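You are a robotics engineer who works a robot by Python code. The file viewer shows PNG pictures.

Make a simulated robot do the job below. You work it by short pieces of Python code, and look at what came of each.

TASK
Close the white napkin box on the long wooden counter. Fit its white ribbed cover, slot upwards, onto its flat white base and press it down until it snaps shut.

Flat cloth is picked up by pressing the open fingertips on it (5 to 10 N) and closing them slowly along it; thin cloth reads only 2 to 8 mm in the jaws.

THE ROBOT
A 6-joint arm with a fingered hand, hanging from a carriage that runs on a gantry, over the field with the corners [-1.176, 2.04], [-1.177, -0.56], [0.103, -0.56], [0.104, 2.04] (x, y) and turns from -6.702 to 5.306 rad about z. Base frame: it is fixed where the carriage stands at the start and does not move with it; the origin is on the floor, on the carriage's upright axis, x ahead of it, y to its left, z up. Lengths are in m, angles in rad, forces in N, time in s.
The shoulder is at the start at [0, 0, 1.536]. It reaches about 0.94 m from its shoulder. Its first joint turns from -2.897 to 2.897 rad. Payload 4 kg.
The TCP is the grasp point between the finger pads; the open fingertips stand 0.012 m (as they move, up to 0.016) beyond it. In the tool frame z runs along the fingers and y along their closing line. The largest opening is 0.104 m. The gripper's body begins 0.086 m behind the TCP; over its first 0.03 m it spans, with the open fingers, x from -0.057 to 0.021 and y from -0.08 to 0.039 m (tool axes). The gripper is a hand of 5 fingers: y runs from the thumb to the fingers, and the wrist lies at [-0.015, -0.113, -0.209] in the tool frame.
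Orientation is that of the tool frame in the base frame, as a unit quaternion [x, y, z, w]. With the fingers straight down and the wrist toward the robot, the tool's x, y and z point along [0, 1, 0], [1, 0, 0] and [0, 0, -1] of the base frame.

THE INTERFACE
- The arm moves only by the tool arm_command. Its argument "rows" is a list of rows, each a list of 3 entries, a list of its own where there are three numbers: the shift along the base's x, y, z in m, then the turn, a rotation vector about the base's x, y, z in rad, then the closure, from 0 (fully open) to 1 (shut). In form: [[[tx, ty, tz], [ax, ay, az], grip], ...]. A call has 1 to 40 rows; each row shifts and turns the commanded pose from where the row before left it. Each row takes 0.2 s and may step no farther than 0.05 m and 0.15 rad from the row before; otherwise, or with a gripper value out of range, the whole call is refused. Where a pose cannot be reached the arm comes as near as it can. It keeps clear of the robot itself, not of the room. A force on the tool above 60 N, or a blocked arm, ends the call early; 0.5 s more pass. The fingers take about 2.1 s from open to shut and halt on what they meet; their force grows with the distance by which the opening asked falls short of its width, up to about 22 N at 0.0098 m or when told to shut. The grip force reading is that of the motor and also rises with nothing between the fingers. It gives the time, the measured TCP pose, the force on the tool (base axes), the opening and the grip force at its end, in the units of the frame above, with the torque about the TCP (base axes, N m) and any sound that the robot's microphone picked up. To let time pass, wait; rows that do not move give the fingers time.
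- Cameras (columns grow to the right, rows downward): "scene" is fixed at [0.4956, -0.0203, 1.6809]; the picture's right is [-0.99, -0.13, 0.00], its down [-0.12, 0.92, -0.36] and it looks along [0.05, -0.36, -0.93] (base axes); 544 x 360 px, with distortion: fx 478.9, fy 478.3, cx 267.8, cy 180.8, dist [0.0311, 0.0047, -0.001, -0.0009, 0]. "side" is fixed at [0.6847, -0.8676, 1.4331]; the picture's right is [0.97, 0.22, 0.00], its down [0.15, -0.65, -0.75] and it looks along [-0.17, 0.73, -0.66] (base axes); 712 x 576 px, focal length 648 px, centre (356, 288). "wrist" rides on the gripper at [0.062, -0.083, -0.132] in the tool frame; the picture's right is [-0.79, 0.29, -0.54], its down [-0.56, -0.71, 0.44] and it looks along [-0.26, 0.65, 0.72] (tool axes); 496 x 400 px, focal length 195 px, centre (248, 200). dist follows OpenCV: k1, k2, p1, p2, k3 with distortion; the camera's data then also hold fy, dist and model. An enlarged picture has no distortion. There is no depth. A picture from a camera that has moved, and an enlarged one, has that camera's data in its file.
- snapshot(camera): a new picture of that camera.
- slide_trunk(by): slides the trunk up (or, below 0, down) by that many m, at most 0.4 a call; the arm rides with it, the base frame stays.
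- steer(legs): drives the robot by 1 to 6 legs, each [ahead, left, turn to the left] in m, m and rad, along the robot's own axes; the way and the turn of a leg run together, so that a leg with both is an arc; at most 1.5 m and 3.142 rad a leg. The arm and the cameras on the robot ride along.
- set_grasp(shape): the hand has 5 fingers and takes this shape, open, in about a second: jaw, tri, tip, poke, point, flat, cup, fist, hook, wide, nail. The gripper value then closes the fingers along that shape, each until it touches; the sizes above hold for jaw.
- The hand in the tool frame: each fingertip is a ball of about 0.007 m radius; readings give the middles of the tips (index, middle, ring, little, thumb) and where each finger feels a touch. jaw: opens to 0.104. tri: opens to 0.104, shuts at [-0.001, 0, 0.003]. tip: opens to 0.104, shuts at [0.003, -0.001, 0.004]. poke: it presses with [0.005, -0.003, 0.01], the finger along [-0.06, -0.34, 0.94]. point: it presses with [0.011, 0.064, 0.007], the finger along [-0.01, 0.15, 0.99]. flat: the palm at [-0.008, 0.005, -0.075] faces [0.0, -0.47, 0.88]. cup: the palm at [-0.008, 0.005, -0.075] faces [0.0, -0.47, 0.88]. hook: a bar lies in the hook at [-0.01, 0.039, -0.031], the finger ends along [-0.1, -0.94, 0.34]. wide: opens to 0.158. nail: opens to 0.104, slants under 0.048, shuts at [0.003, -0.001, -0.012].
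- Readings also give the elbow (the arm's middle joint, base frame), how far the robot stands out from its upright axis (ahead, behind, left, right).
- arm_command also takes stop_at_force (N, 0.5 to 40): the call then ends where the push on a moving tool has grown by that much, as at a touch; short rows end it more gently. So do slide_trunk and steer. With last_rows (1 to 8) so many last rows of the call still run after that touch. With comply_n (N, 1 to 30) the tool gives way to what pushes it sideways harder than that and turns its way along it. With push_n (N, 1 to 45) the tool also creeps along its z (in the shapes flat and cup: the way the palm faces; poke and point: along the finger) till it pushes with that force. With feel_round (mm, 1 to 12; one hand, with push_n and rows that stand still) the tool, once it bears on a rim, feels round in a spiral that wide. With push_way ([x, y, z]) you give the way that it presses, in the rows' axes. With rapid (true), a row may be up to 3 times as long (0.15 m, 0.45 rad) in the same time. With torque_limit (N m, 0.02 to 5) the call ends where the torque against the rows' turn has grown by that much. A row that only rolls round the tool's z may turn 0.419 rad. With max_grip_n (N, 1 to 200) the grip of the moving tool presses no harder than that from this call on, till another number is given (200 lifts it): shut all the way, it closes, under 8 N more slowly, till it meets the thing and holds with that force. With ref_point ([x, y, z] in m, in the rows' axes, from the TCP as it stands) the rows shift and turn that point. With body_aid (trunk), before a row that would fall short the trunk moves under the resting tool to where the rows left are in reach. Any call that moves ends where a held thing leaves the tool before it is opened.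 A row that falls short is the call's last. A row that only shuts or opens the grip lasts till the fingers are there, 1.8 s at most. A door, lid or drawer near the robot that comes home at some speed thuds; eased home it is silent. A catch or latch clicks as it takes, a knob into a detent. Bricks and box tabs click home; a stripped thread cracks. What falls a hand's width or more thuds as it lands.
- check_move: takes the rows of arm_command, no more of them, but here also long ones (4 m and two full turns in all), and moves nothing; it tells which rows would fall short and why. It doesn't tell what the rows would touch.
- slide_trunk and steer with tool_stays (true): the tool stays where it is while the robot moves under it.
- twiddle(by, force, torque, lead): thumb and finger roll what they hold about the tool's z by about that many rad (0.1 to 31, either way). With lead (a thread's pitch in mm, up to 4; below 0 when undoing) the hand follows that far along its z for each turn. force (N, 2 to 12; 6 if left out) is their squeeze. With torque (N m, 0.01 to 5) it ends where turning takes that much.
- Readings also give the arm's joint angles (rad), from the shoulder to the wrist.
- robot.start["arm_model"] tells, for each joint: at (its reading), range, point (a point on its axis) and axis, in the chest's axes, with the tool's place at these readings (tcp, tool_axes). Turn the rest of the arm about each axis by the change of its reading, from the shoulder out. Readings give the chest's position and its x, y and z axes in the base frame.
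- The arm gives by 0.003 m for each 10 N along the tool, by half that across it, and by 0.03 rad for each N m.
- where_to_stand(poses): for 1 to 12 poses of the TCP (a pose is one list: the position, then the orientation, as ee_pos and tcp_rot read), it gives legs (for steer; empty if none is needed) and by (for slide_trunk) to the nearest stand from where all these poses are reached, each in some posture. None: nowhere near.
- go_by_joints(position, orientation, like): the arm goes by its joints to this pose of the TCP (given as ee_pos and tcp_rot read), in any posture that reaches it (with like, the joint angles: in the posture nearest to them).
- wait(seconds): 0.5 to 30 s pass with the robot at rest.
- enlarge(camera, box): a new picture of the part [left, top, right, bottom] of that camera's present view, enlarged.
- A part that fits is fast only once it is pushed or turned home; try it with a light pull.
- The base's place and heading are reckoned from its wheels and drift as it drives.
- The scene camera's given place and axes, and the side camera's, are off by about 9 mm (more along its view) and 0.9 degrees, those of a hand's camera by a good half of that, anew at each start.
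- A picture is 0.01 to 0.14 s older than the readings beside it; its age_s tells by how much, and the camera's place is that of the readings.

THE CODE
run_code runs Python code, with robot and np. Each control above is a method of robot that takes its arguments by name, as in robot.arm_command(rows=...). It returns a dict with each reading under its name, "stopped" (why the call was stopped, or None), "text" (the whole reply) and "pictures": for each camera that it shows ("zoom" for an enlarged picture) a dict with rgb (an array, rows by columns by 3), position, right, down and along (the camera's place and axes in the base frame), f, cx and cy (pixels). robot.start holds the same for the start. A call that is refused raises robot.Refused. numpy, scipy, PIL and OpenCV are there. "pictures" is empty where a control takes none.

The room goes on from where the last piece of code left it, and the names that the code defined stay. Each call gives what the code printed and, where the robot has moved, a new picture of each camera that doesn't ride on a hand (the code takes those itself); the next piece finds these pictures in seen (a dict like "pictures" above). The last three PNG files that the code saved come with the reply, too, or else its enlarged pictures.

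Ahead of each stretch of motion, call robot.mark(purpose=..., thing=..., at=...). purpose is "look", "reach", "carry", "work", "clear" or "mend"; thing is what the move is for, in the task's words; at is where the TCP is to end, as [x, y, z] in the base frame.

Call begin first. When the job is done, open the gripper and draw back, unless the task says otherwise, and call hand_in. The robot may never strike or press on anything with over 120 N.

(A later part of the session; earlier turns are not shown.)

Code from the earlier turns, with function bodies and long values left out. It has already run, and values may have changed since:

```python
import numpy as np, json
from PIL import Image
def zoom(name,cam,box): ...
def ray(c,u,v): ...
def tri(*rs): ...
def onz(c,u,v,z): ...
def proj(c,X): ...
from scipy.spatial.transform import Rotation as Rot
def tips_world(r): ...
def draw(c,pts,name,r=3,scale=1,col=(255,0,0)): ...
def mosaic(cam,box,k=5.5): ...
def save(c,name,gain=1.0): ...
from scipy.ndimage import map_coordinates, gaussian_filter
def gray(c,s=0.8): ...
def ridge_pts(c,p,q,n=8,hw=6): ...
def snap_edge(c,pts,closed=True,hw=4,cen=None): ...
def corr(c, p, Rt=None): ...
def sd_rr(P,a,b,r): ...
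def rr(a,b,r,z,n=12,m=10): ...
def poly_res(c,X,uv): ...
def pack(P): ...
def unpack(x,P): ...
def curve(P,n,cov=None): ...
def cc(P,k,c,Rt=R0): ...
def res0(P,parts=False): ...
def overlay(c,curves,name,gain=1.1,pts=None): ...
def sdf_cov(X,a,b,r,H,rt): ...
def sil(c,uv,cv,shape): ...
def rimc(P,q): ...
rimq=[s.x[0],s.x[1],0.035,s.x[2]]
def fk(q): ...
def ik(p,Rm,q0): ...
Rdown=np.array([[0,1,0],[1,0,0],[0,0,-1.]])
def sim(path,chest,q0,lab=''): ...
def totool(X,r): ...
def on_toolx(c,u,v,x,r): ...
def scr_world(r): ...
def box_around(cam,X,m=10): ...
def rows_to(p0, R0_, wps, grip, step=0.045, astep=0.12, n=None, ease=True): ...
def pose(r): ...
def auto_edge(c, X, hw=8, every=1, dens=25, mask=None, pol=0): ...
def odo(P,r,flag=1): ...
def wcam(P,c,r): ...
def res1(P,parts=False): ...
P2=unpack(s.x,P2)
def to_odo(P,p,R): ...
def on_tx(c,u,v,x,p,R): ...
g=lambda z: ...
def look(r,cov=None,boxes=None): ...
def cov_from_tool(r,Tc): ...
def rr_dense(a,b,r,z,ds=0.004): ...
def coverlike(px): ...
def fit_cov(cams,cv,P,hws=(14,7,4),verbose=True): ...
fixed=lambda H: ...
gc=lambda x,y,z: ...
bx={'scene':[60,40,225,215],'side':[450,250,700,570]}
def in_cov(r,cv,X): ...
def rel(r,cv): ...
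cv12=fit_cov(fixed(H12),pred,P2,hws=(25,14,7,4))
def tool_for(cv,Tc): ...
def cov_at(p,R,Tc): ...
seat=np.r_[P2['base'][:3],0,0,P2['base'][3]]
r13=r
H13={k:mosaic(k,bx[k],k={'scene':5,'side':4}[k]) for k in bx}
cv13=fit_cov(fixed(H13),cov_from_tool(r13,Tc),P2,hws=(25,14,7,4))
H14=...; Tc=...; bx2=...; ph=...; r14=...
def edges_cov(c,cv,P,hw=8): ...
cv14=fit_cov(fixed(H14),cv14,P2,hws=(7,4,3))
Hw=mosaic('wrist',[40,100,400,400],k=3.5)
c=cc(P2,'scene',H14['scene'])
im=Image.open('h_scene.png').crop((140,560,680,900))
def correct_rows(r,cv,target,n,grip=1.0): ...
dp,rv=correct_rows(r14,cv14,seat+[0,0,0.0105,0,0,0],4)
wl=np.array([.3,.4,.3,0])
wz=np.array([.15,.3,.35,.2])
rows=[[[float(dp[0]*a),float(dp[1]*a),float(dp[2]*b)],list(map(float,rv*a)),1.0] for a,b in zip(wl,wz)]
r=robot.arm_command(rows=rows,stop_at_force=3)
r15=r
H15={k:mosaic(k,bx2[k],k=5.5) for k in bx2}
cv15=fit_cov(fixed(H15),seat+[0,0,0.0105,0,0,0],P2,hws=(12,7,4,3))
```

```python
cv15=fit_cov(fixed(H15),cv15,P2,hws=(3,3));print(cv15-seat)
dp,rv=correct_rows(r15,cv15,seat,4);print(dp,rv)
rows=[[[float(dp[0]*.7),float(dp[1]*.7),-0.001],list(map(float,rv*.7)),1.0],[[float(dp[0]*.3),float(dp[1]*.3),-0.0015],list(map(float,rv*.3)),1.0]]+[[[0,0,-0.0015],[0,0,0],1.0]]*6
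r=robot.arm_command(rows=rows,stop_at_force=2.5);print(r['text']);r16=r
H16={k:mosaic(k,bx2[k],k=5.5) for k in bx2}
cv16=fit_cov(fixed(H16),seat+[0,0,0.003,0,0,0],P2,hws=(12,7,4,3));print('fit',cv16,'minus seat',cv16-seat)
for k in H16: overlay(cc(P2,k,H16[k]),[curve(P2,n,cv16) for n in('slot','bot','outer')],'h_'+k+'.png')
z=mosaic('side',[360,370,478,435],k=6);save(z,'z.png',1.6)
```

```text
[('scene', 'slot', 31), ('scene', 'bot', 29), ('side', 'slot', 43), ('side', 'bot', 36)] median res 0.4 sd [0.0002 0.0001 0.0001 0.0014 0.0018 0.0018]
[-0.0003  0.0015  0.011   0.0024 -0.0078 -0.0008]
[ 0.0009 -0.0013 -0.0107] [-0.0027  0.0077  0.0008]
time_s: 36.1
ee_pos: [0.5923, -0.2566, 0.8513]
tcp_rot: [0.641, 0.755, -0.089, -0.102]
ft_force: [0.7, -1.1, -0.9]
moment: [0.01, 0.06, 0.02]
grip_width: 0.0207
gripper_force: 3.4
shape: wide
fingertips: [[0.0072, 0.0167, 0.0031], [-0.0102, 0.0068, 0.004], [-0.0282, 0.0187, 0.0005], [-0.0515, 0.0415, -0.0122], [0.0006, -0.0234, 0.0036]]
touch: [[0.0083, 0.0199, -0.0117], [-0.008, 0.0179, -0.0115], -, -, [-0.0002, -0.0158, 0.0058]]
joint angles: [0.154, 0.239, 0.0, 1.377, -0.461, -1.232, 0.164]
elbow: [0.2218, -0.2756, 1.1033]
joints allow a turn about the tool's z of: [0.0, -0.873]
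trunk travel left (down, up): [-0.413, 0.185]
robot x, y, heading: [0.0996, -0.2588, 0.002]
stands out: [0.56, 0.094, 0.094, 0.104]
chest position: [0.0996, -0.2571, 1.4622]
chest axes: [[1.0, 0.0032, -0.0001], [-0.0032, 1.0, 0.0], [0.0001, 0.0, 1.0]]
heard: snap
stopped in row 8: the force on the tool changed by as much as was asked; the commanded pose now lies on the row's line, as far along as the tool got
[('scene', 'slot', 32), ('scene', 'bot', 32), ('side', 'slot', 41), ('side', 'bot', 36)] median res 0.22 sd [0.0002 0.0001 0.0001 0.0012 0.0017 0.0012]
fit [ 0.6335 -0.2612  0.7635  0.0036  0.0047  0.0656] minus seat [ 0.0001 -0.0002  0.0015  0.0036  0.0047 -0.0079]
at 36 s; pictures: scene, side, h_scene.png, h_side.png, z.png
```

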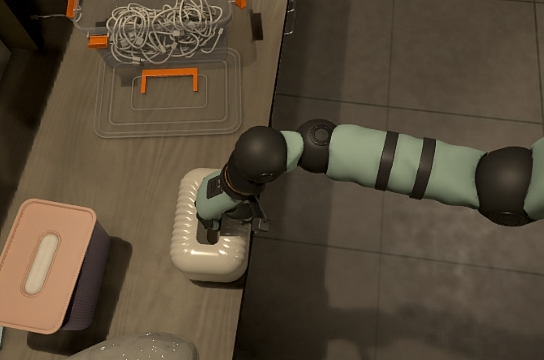

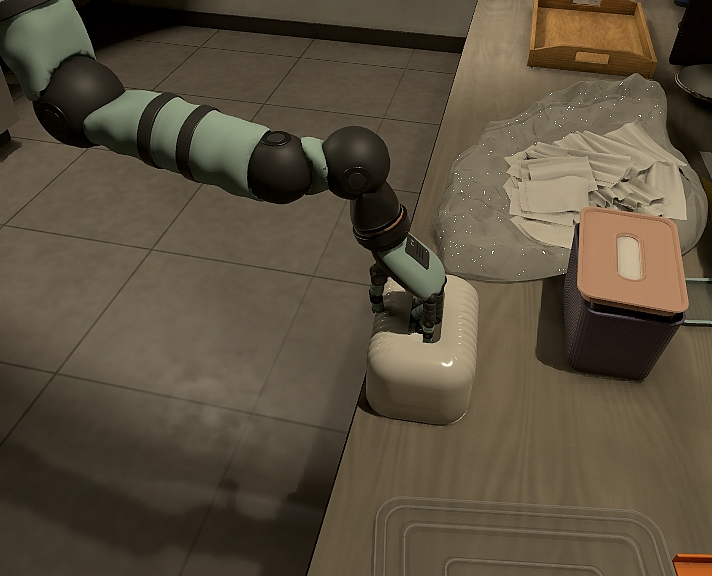

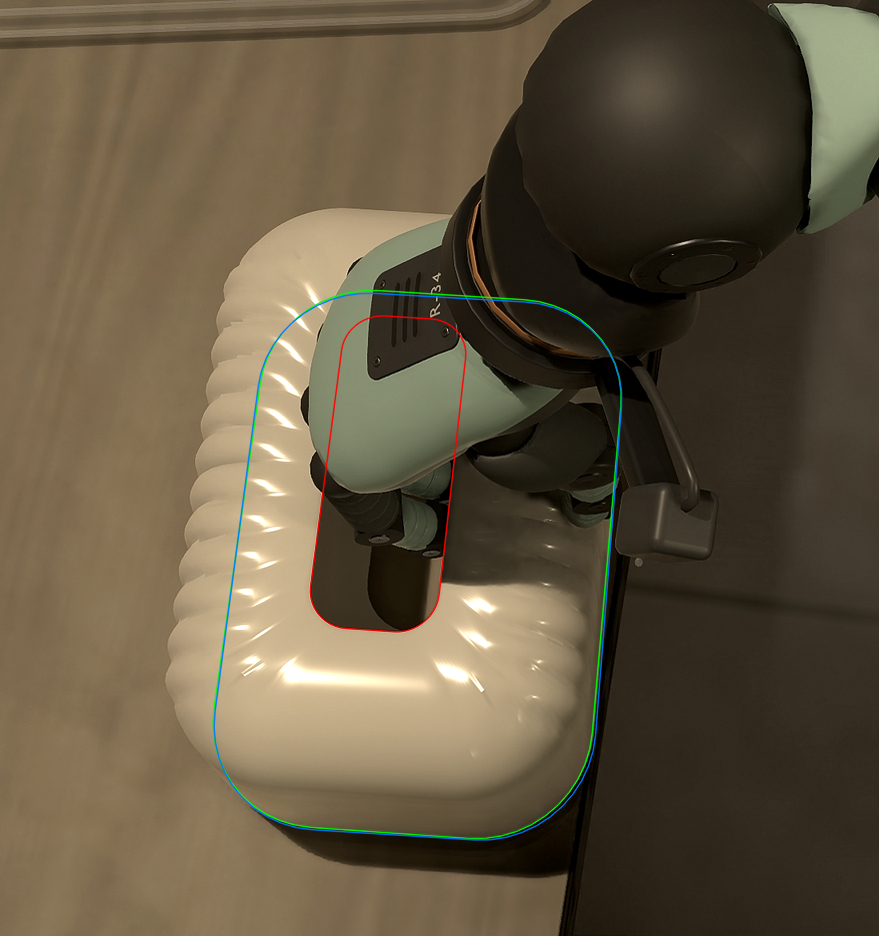

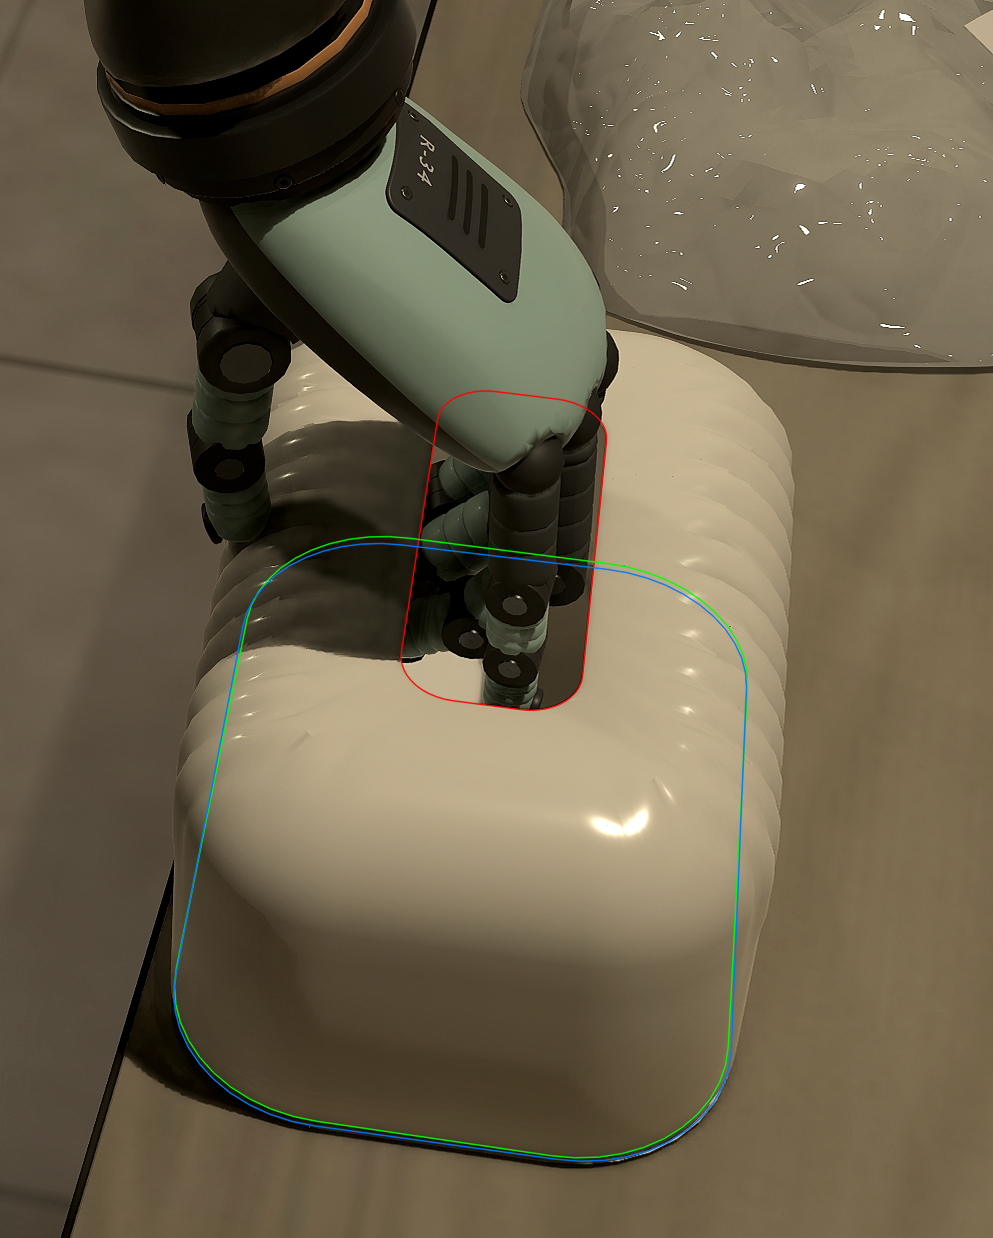

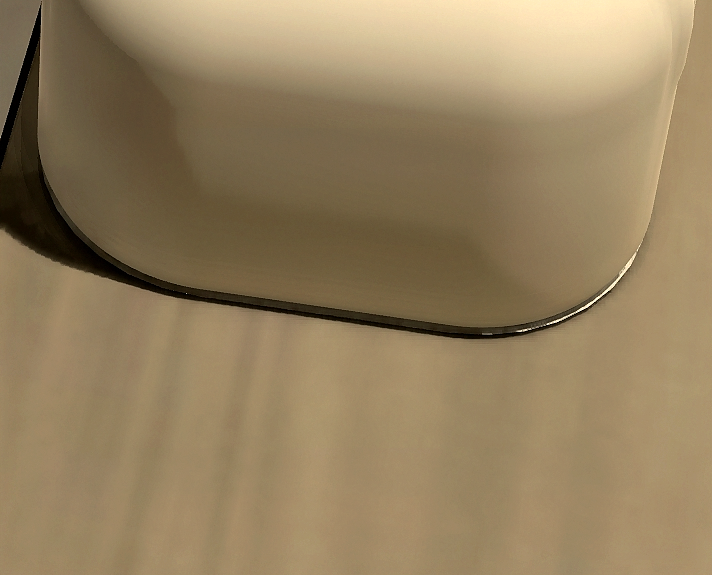

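```python
p,R=pose(r16)
robot.mark(purpose='work',thing='white ribbed cover',at=[float(v) for v in p-[0,0,0.003]])
r=robot.arm_command(rows=[[[0,0,-0.001],[0,0,0],1.0]]*4,stop_at_force=6);print(r['text']);r17=r
H17={k:mosaic(k,bx2[k],k=5.5) for k in bx2}
cv17=fit_cov(fixed(H17),cv16,P2,hws=(7,4,3));print('fit',cv17,'minus seat',cv17-seat)
z=mosaic('side',[360,370,478,435],k=6);save(z,'z.png',1.6)
z=mosaic('scene',[165,240,255,299],k=6);save(z,'z2.png',1.6)
```

```text
time_s: 37.8
ee_pos: [0.5924, -0.256, 0.8499]
tcp_rot: [0.641, 0.755, -0.089, -0.102]
ft_force: [-0.1, -0.3, 0.7]
moment: [0.02, 0.07, -0.02]
grip_width: 0.0214
gripper_force: 3.0
shape: wide
fingertips: [[0.007, 0.0162, 0.003], [-0.0103, 0.0061, 0.0037], [-0.0282, 0.0187, 0.0005], [-0.0515, 0.0415, -0.0122], [-0.0003, -0.0231, 0.0027]]
touch: [[0.0087, 0.019, -0.0132], [-0.0091, 0.0169, -0.0128], -, -, [0.0008, -0.0167, 0.005]]
joint angles: [0.15, 0.241, 0.0, 1.372, -0.452, -1.229, 0.159]
elbow: [0.2218, -0.2756, 1.1033]
joints allow a turn about the tool's z of: [0.0, -0.873]
trunk travel left (down, up): [-0.413, 0.185]
robot x, y, heading: [0.0996, -0.2588, 0.002]
stands out: [0.56, 0.094, 0.094, 0.103]
chest position: [0.0996, -0.2572, 1.4622]
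chest axes: [[1.0, 0.0032, -0.0001], [-0.0032, 1.0, 0.0], [0.0001, 0.0, 1.0]]
stopped in row 4: the force on the tool changed by as much as was asked; the commanded pose now lies on the row's line, as far along as the tool got
[('scene', 'slot', 31), ('scene', 'bot', 32), ('side', 'slot', 41), ('side', 'bot', 36)] median res 0.23 sd [0.0002 0.0001 0.0001 0.0012 0.0017 0.0012]
fit [ 0.6338 -0.2612  0.7635  0.0035  0.0044  0.0605] minus seat [ 0.0004 -0.0002  0.0015  0.0035  0.0044 -0.0131]
at 38 s; pictures: scene, side, z.png, z2.png
```

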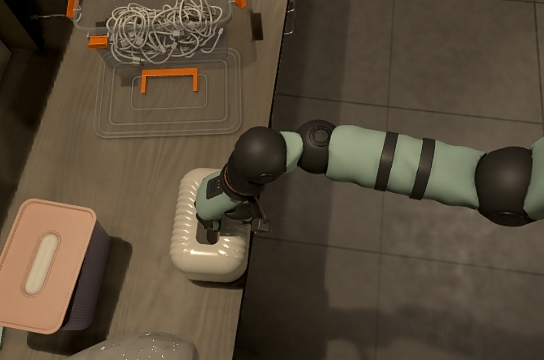

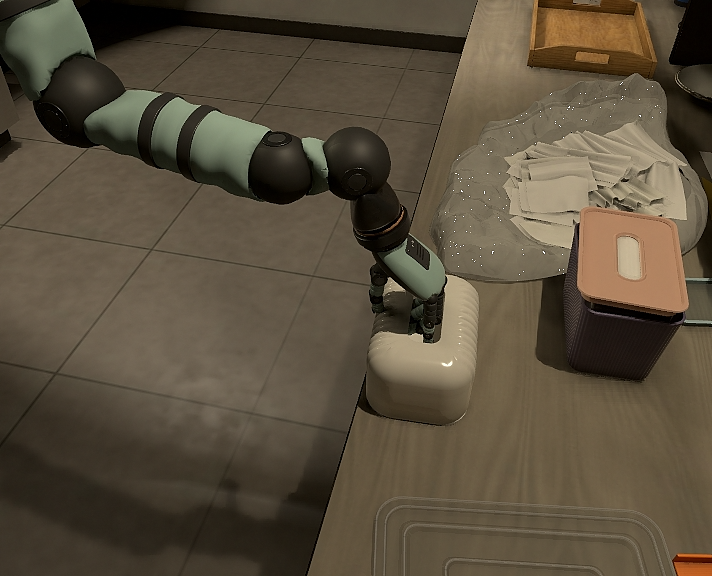

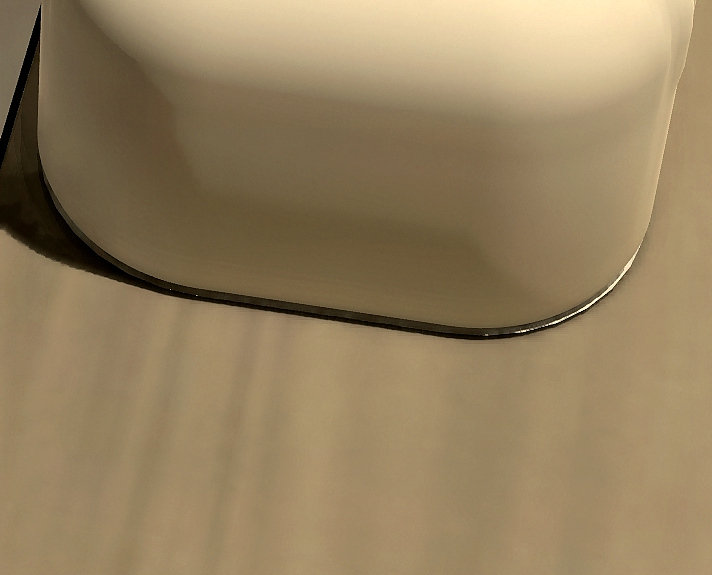

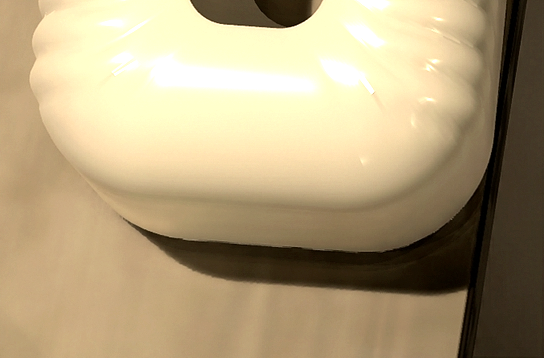

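```python
p,R=pose(r17)
robot.mark(purpose='work',thing='white ribbed cover',at=[float(v) for v in p+[0,0,0.008]])
r=robot.arm_command(rows=[[[0,0,0.002],[0,0,0],1.0]]*4);print(r['text']);r18=r
H18={k:mosaic(k,bx2[k],k=5.5) for k in bx2}
cv18=fit_cov(fixed(H18),cv17+[0,0,0.005,0,0,0],P2,hws=(14,7,4,3));print('fit',cv18,'minus seat',cv18-seat)
z=mosaic('side',[360,370,478,435],k=6);save(z,'z.png',1.6);overlay(cc(P2,'side',z),[curve(P2,'outer')],'z3.png',gain=1.6)
z=mosaic('scene',[165,240,255,299],k=6);save(z,'z2.png',1.6)
```

```text
time_s: 38.8
ee_pos: [0.5921, -0.2568, 0.8578]
tcp_rot: [0.641, 0.755, -0.089, -0.102]
ft_force: [-0.4, -0.7, -1.1]
moment: [0.04, 0.04, 0.04]
grip_width: 0.0213
gripper_force: 2.8
shape: wide
fingertips: [[0.0069, 0.017, 0.002], [-0.0098, 0.0073, 0.0032], [-0.0282, 0.0187, 0.0005], [-0.0515, 0.0415, -0.0122], [0.0014, -0.0215, 0.0025]]
touch: [[0.0087, 0.0194, -0.0134], [-0.0087, 0.018, -0.0128], -, -, [0.0, -0.0165, 0.005]]
joint angles: [0.155, 0.241, 0.0, 1.391, -0.482, -1.244, 0.187]
elbow: [0.2249, -0.2769, 1.1068]
joints allow a turn about the tool's z of: [0.0, -0.873]
trunk travel left (down, up): [-0.413, 0.185]
robot x, y, heading: [0.0995, -0.2588, 0.002]
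stands out: [0.56, 0.094, 0.094, 0.106]
chest position: [0.0996, -0.2571, 1.4622]
chest axes: [[1.0, 0.0032, -0.0001], [-0.0032, 1.0, 0.0], [0.0001, 0.0, 1.0]]
[('scene', 'slot', 30), ('scene', 'bot', 32), ('side', 'slot', 41), ('side', 'bot', 34)] median res 0.23 sd [0.0002 0.0001 0.0001 0.0011 0.0018 0.0013]
fit [ 0.6355 -0.2595  0.7692  0.0195 -0.0116  0.0519] minus seat [ 0.0021  0.0015  0.0071  0.0195 -0.0116 -0.0216]
at 39 s; pictures: scene, side, z.png, z3.png, z2.png
```

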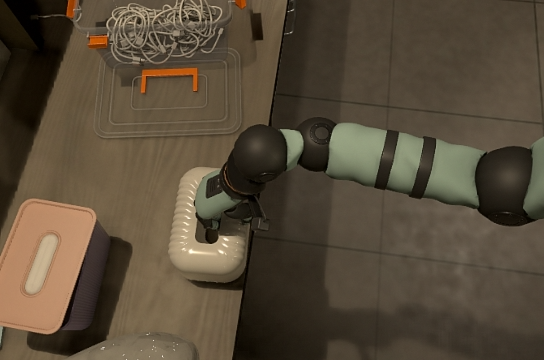

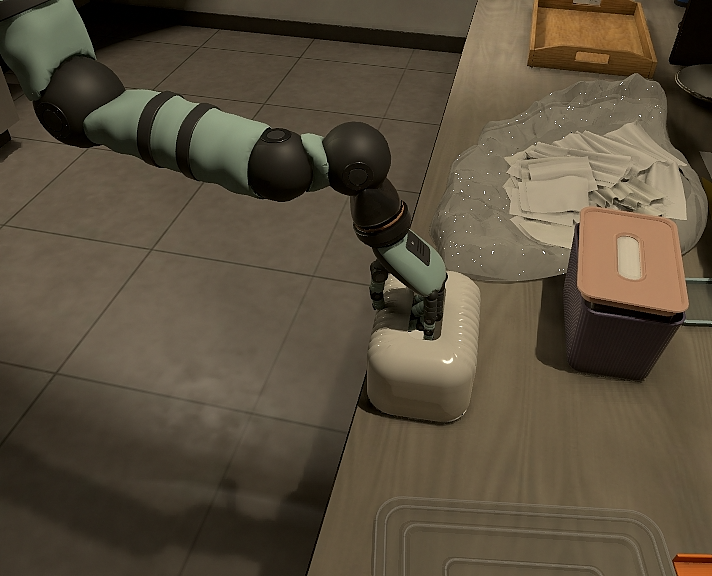

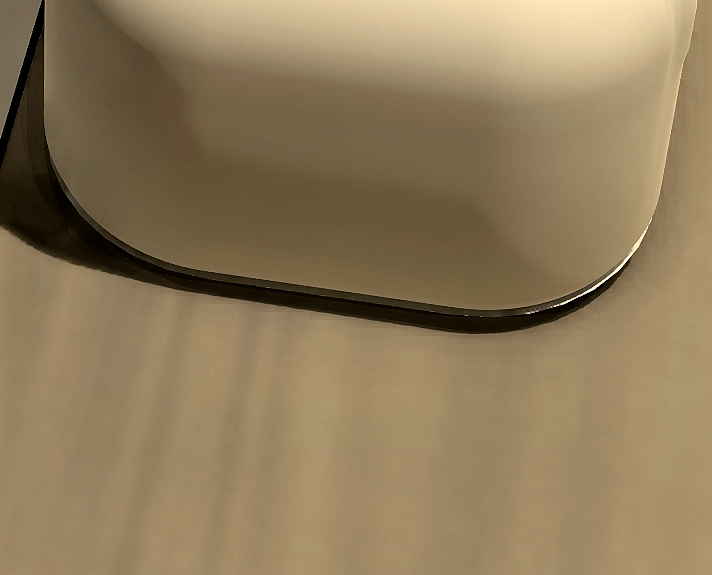

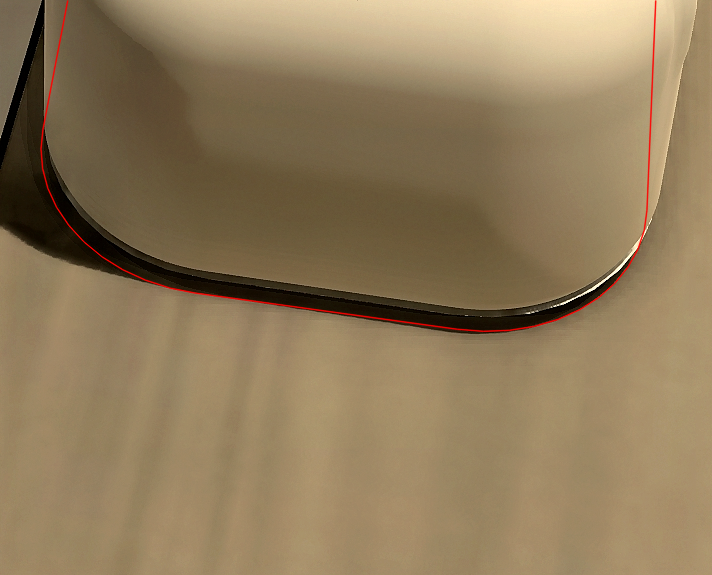

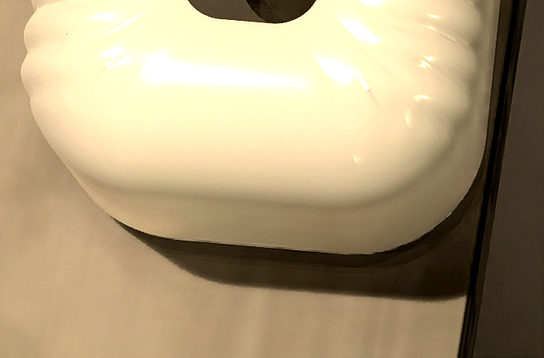

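```python
p,R=pose(r18)
robot.mark(purpose='carry',thing='white napkin box',at=[float(v) for v in p-[0,0,0.0075]])
r=robot.arm_command(rows=[[[0,0,-0.002],[0,0,0],1.0]]*3+[[[0,0,-0.001],[0,0,0],1.0]]*2,stop_at_force=3);print(r['text']);r19=r
H19={k:mosaic(k,bx2[k],k=5.5) for k in bx2}
cv19=fit_cov(fixed(H19),cv17+[0.001,0.001,0,0,0,-0.005],P2,hws=(14,7,4,3));print('fit',cv19,'minus seat',cv19-seat)
print('TCP',in_cov(r19,cv19,[0,0,0]),'tips',in_cov(r19,cv19,r19['fingertips']))
p,R=odo(P2,r19);Rv=Rot.from_rotvec(cv19[3:]).as_matrix();print('tool axes in the cover frame\n',Rv.T@R)
def chain(w):
    d=(0.066-w)/2
    return {'idx':[(0.0105,0.048-.5*d,-0.0355),(0.0098,0.0495-.85*d,-0.009),(0.009,0.0395-d,0.004)],
            'mid':[(-0.01,0.058-.5*d,-0.04),(-0.01,0.053-.85*d,-0.011),(-0.01,0.040-d,0.004)],
            'ring':[(-0.03,0.0525-.5*d,-0.0425),(-0.029,0.051-.85*d,-0.015),(-0.0287,0.040-d,0.0)],
            'lit':[(-0.051,0.029-.5*d,-0.049),(-0.051,0.035-.75*d,-0.028),(-0.051,0.039-d,-0.011)]}
edge=rr_dense(*P2['slot'][:3],0.0958,ds=0.001)
def clear(w,dp,Rd=np.eye(3)):
    o={}
    for k,ch_ in chain(w).items():
        ch_=np.array(ch_);X=np.vstack([np.linspace(ch_[0],ch_[1],12),np.linspace(ch_[1],ch_[2],8)])
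        Y=(X@(Rd@R).T+p+dp-cv19[:3])@Rv;D=np.linalg.norm(Y[:,None]-edge[None],axis=2).min(0)-0.008
        o[k]=(round(D[edge[:,0]<0].min()*1000,1),round(D[edge[:,0]>0].min()*1000,1))
    return {k:tuple(map(float,v)) for k,v in o.items()}
for w,dp in [(0.04,(0,0,0)),(0.048,(0,0,0.004)),(0.052,(0.001,0,0.010)),(0.052,(0.004,0,0.018)),(0.052,(0.007,0,0.028)),(0.052,(0.007,0,0.04))]: print(w,dp,clear(w,np.array(dp)))
```

```text
time_s: 40.1
ee_pos: [0.5945, -0.2566, 0.8513]
tcp_rot: [0.641, 0.755, -0.089, -0.102]
ft_force: [0.8, 0.1, 0.4]
moment: [0.03, 0.13, -0.01]
grip_width: 0.0195
gripper_force: 2.7
shape: wide
fingertips: [[0.0069, 0.017, 0.002], [-0.0098, 0.0073, 0.0032], [-0.0282, 0.0187, 0.0005], [-0.0515, 0.0415, -0.0122], [0.0002, -0.0227, 0.0031]]
touch: [[0.0091, 0.0199, -0.0135], [-0.0087, 0.0183, -0.0126], -, -, [-0.0012, -0.0172, 0.0053]]
joint angles: [0.15, 0.243, 0.0, 1.37, -0.452, -1.229, 0.161]
elbow: [0.2221, -0.2787, 1.1041]
joints allow a turn about the tool's z of: [0.0, -0.873]
trunk travel left (down, up): [-0.413, 0.185]
robot x, y, heading: [0.0996, -0.2588, 0.002]
stands out: [0.561, 0.094, 0.094, 0.103]
chest position: [0.0998, -0.2571, 1.4623]
chest axes: [[1.0, 0.0032, 0.0001], [-0.0032, 1.0, 0.0], [-0.0001, 0.0, 1.0]]
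[('scene', 'slot', 31), ('scene', 'bot', 32), ('side', 'slot', 41), ('side', 'bot', 36)] median res 0.23 sd [0.0002 0.0001 0.0001 0.0011 0.0017 0.0012]
fit [ 0.6368 -0.2607  0.7646  0.0047 -0.0137  0.07  ] minus seat [ 0.0034  0.0003  0.0025  0.0047 -0.0137 -0.0035]
TCP [[-0.0421  0.0077  0.0866]] tips [[-0.027   0.0162  0.0802]
 [-0.0352 -0.0013  0.0811]
 [-0.0219 -0.0186  0.0798]
 [ 0.0055 -0.0397  0.0848]
 [-0.0647  0.0058  0.0899]]
tool axes in the cover frame
 [[-0.0884  0.9555 -0.2813]
 [ 0.9954  0.0952  0.0107]
 [ 0.037  -0.2791 -0.9596]]
0.04 (0, 0, 0) {'idx': (10.1, 10.0), 'mid': (12.3, 1.1), 'ring': (10.6, 4.0), 'lit': (3.9, 6.6)}
0.048 (0, 0, 0.004) {'idx': (9.5, 8.9), 'mid': (11.6, 0.8), 'ring': (10.3, 3.0), 'lit': (4.4, 5.6)}
0.052 (0.001, 0, 0.01) {'idx': (6.6, 8.5), 'mid': (8.6, 1.6), 'ring': (8.5, 3.2), 'lit': (4.6, 5.1)}
0.052 (0.004, 0, 0.018) {'idx': (4.3, 8.0), 'mid': (6.6, 3.0), 'ring': (8.7, 4.7), 'lit': (7.0, 7.0)}
0.052 (0.007, 0, 0.028) {'idx': (8.0, 11.5), 'mid': (9.8, 8.7), 'ring': (13.5, 11.0), 'lit': (14.4, 14.1)}
0.052 (0.007, 0, 0.04) {'idx': (15.5, 21.4), 'mid': (16.3, 18.9), 'ring': (20.5, 20.7), 'lit': (25.0, 24.8)}
at 40 s; pictures: scene, side, 431_zoom.png, 432_zoom.png, 433_zoom.png
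```

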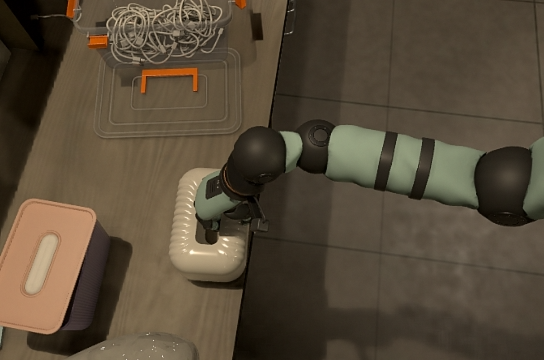

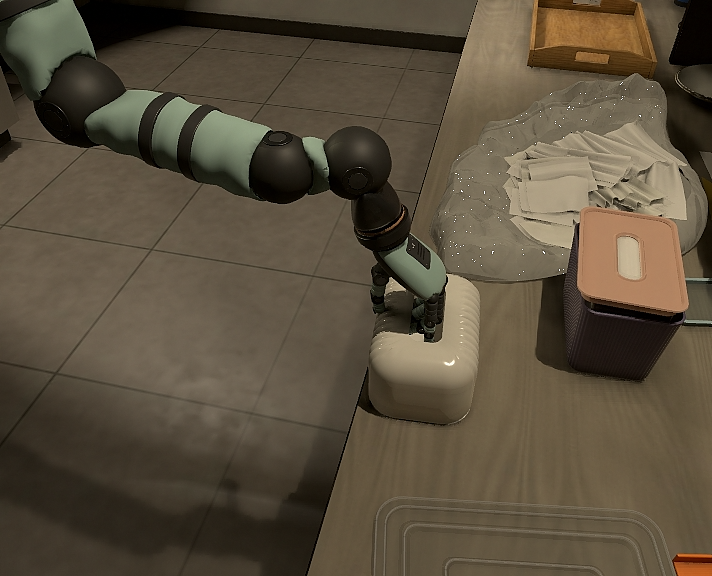

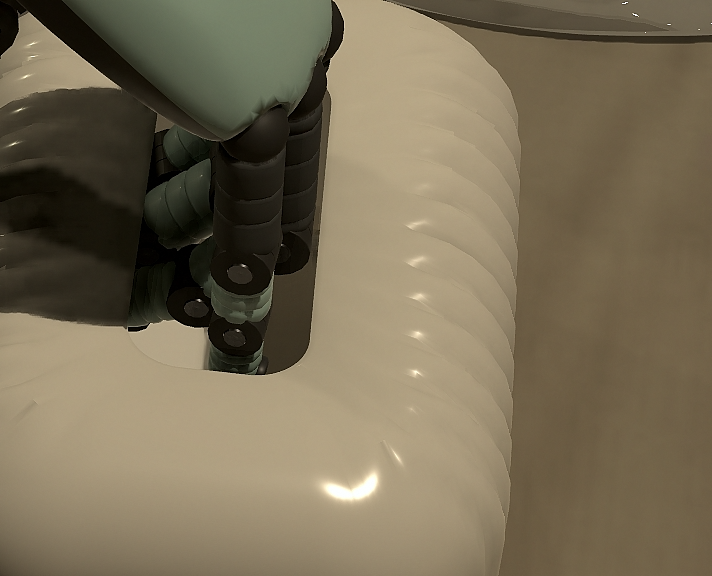

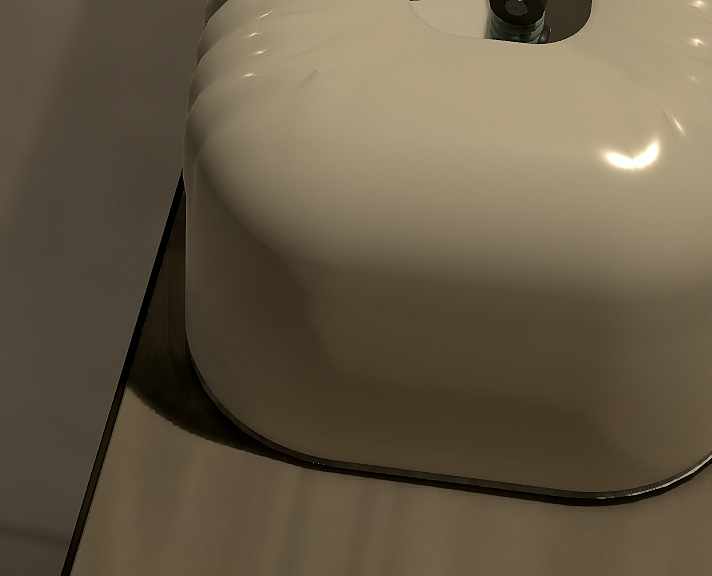

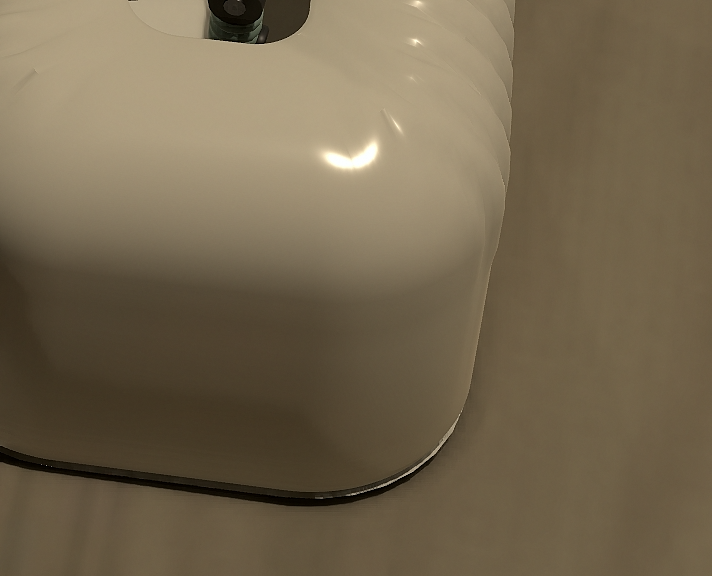

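```python
p,R=pose(r19)
robot.mark(purpose='clear',thing='white napkin box',at=[float(v) for v in p+[0.007,0,0.042]])
rows=[[[0,0,0],[0,0,0],0.76],[[0,0,0.003],[0,0,0],0.70],[[0.001,0,0.005],[0,0,0],0.67],[[0.002,0,0.005],[0,0,0],0.67],[[0.002,0,0.005],[0,0,0],0.67],[[0.002,0,0.005],[0,0,0],0.67],[[0.001,0,0.005],[0,0,0],0.67],[[0,0,0.005],[0,0,0],0.67],[[0,0,0.005],[0,0,0],0.67]]
r=robot.arm_command(rows=rows,stop_at_force=3);print(r['text']);r20=r
H20={k:mosaic(k,bx2[k],k=5.5) for k in bx2}
cv20=fit_cov(fixed(H20),cv17+[0.003,0.001,0,0,0,0.005],P2,hws=(14,7,4,3));print('fit',cv20,'minus seat',cv20-seat)
print('tips',in_cov(r20,cv20,r20['fingertips']))
save(H20['side'],'h_side.png',1.3)
p,R=pose(r20)
Rend=Rot.from_rotvec([0,-0.15,0.07]).as_matrix()@Rdown
rows=rows_to(p,R,([p+[-0.01,0,0.05],[0.50,-0.26,0.96]],Rend),0.0,step=0.035)
print(robot.check_move(rows=rows)['text'])
path=[];q=p.copy();Rq=R.copy()
for row in rows:
    q=q+row[0];Rq=Rot.from_rotvec(row[1]).as_matrix()@Rq;path.append((q,Rq))
sim(path,np.array([0.1,-0.257,1.462]),r20['joint angles'])
```

```text
time_s: 43.5
ee_pos: [0.6021, -0.2578, 0.888]
tcp_rot: [0.642, 0.755, -0.087, -0.101]
ft_force: [-0.6, -0.4, -0.6]
moment: [0.01, 0.01, -0.02]
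grip_width: 0.0516
gripper_force: 0.0
shape: wide
fingertips: [[0.0084, 0.0329, 0.0042], [-0.0098, 0.0326, 0.0046], [-0.0295, 0.0337, 0.0011], [-0.0522, 0.0436, -0.0128], [0.0002, -0.0346, 0.0024]]
joint angles: [0.18, 0.281, 0.0, 1.433, -0.661, -1.312, 0.346]
elbow: [0.2381, -0.2804, 1.1115]
joints allow a turn about the tool's z of: [0.0, -1.047]
trunk travel left (down, up): [-0.413, 0.185]
robot x, y, heading: [0.0995, -0.2588, 0.002]
stands out: [0.577, 0.094, 0.094, 0.121]
chest position: [0.0996, -0.2571, 1.4622]
chest axes: [[1.0, 0.0032, -0.0001], [-0.0032, 1.0, 0.0], [0.0001, 0.0, 1.0]]
[('scene', 'slot', 29), ('scene', 'bot', 31), ('side', 'slot', 28), ('side', 'bot', 37)] median res 0.22 sd [0.0002 0.0001 0.0001 0.0011 0.0017 0.0014]
fit [ 0.6368 -0.2611  0.7635  0.0035  0.0043  0.0878] minus seat [ 0.0034 -0.0001  0.0014  0.0035  0.0043  0.0142]
tips [[-0.0061  0.0181  0.1114]
 [-0.0052 -0.0001  0.1105]
 [-0.0019 -0.0197  0.1128]
 [ 0.0128 -0.0418  0.1229]
 [-0.0701  0.0047  0.1302]]
every row is in reach
fingertips at the last pose, as now bent (base frame): [[0.532, -0.247, 0.961], [0.533, -0.266, 0.961], [0.535, -0.285, 0.965], [0.544, -0.308, 0.979], [0.466, -0.261, 0.952]]
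 [ 0.599 -0.258  0.899] [ 0.19  0.26  0.    1.5  -0.7  -1.31  0.39] 0.0
 [ 0.586 -0.258  0.918] [ 0.21  0.18  0.    1.65 -0.76 -1.31  0.44] 0.0
 [ 0.562 -0.259  0.937] [ 0.23  0.06  0.    1.84 -0.73 -1.27  0.43] 0.0
 [ 0.533 -0.259  0.95 ] [ 0.24 -0.08  0.    2.   -0.6  -1.2   0.31] 0.0
 [ 0.511 -0.26   0.957] [ 0.24 -0.19  0.    2.09 -0.5  -1.11  0.22] 0.0
 [ 0.5  -0.26  0.96] [ 0.24 -0.25  0.    2.13 -0.46 -1.07  0.18] 0.0
at 43 s; pictures: scene, side, h_side.png
```

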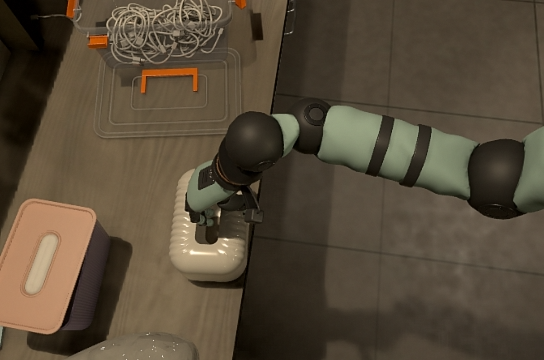

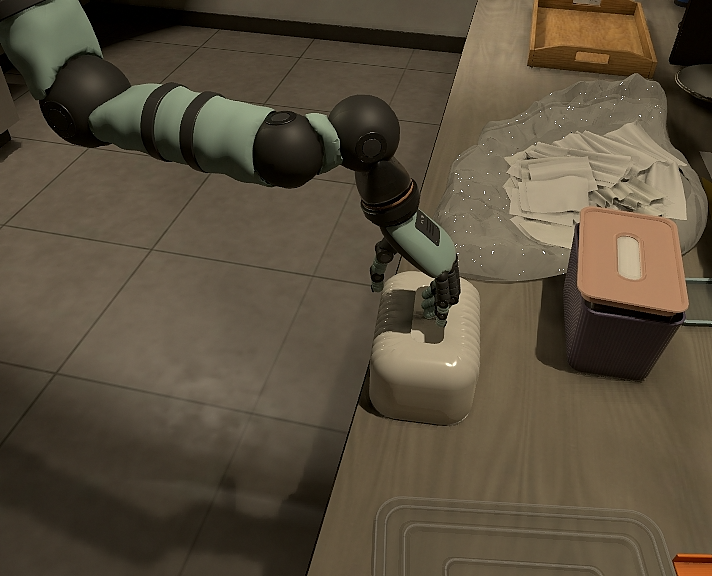

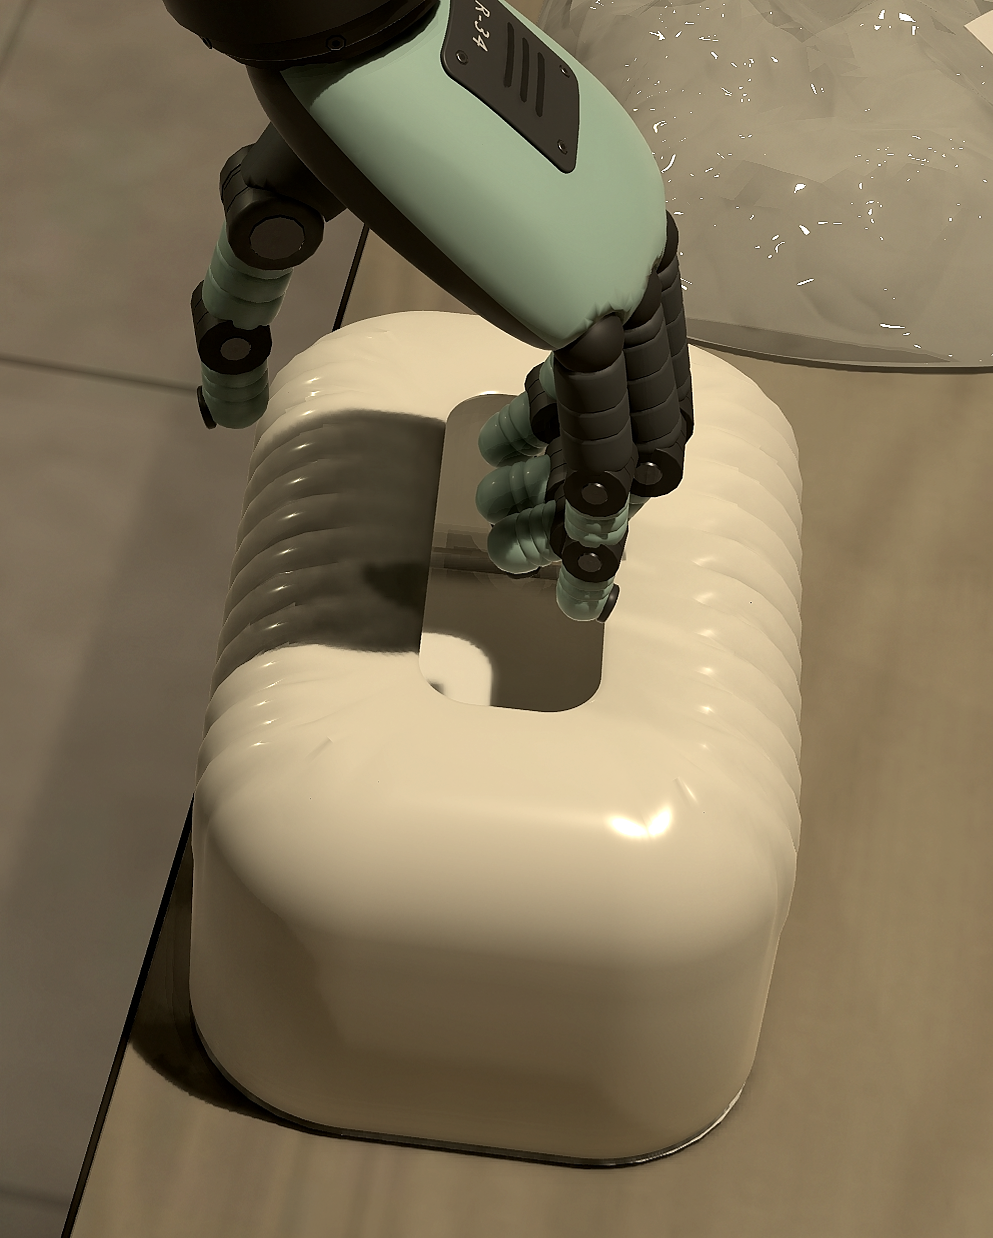

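```python
robot.mark(purpose='clear',thing='white napkin box',at=[0.50,-0.26,0.96])
for row,gp in zip(rows,[0.67,0.45,0.2,0,0,0]): row[2]=gp
r=robot.arm_command(rows=rows);print(r['text']);r21=r
H21={k:mosaic(k,bx2[k],k=5.5) for k in bx2}
cv21=fit_cov(fixed(H21),cv20,P2,hws=(7,4,3));print('fit',cv21,'minus seat',cv21-seat)
for k in H21: save(H21[k],'h_'+k+'.png',1.3)
save(mosaic('wrist',[130,60,400,290],k=4),'h_wrist.png',1.4)
```

```text
time_s: 45.1
ee_pos: [0.4996, -0.2585, 0.9596]
tcp_rot: [0.68, 0.729, 0.052, 0.053]
ft_force: [-0.1, 0.5, -1.0]
moment: [-0.01, 0.01, -0.01]
grip_width: 0.1093
gripper_force: 0.0
shape: wide
fingertips: [[0.0115, 0.0585, 0.0027], [-0.0098, 0.063, 0.0019], [-0.0318, 0.0624, -0.0022], [-0.0565, 0.0647, -0.0239], [0.0005, -0.0638, 0.0003]]
joint angles: [0.222, -0.25, 0.0, 2.131, -0.421, -1.068, 0.166]
elbow: [0.0434, -0.244, 1.0902]
joints allow a turn about the tool's z of: [0.0, 0.0]
trunk travel left (down, up): [-0.413, 0.185]
robot x, y, heading: [0.0996, -0.2588, 0.002]
stands out: [0.477, 0.127, 0.094, 0.094]
chest position: [0.0997, -0.2572, 1.4622]
chest axes: [[1.0, 0.0032, 0.0], [-0.0032, 1.0, 0.0], [0.0, 0.0, 1.0]]
[('scene', 'slot', 86), ('scene', 'bot', 31), ('side', 'slot', 81), ('side', 'bot', 37)] median res 0.27 sd [0.0001 0.0001 0.0001 0.0011 0.0016 0.001 ]
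fit [ 0.6367 -0.2612  0.7635  0.0031  0.0048  0.0895] minus seat [ 0.0033 -0.0002  0.0015  0.0031  0.0048  0.0159]
at 46 s; pictures: scene, side, h_scene.png, h_side.png, h_wrist.png
```

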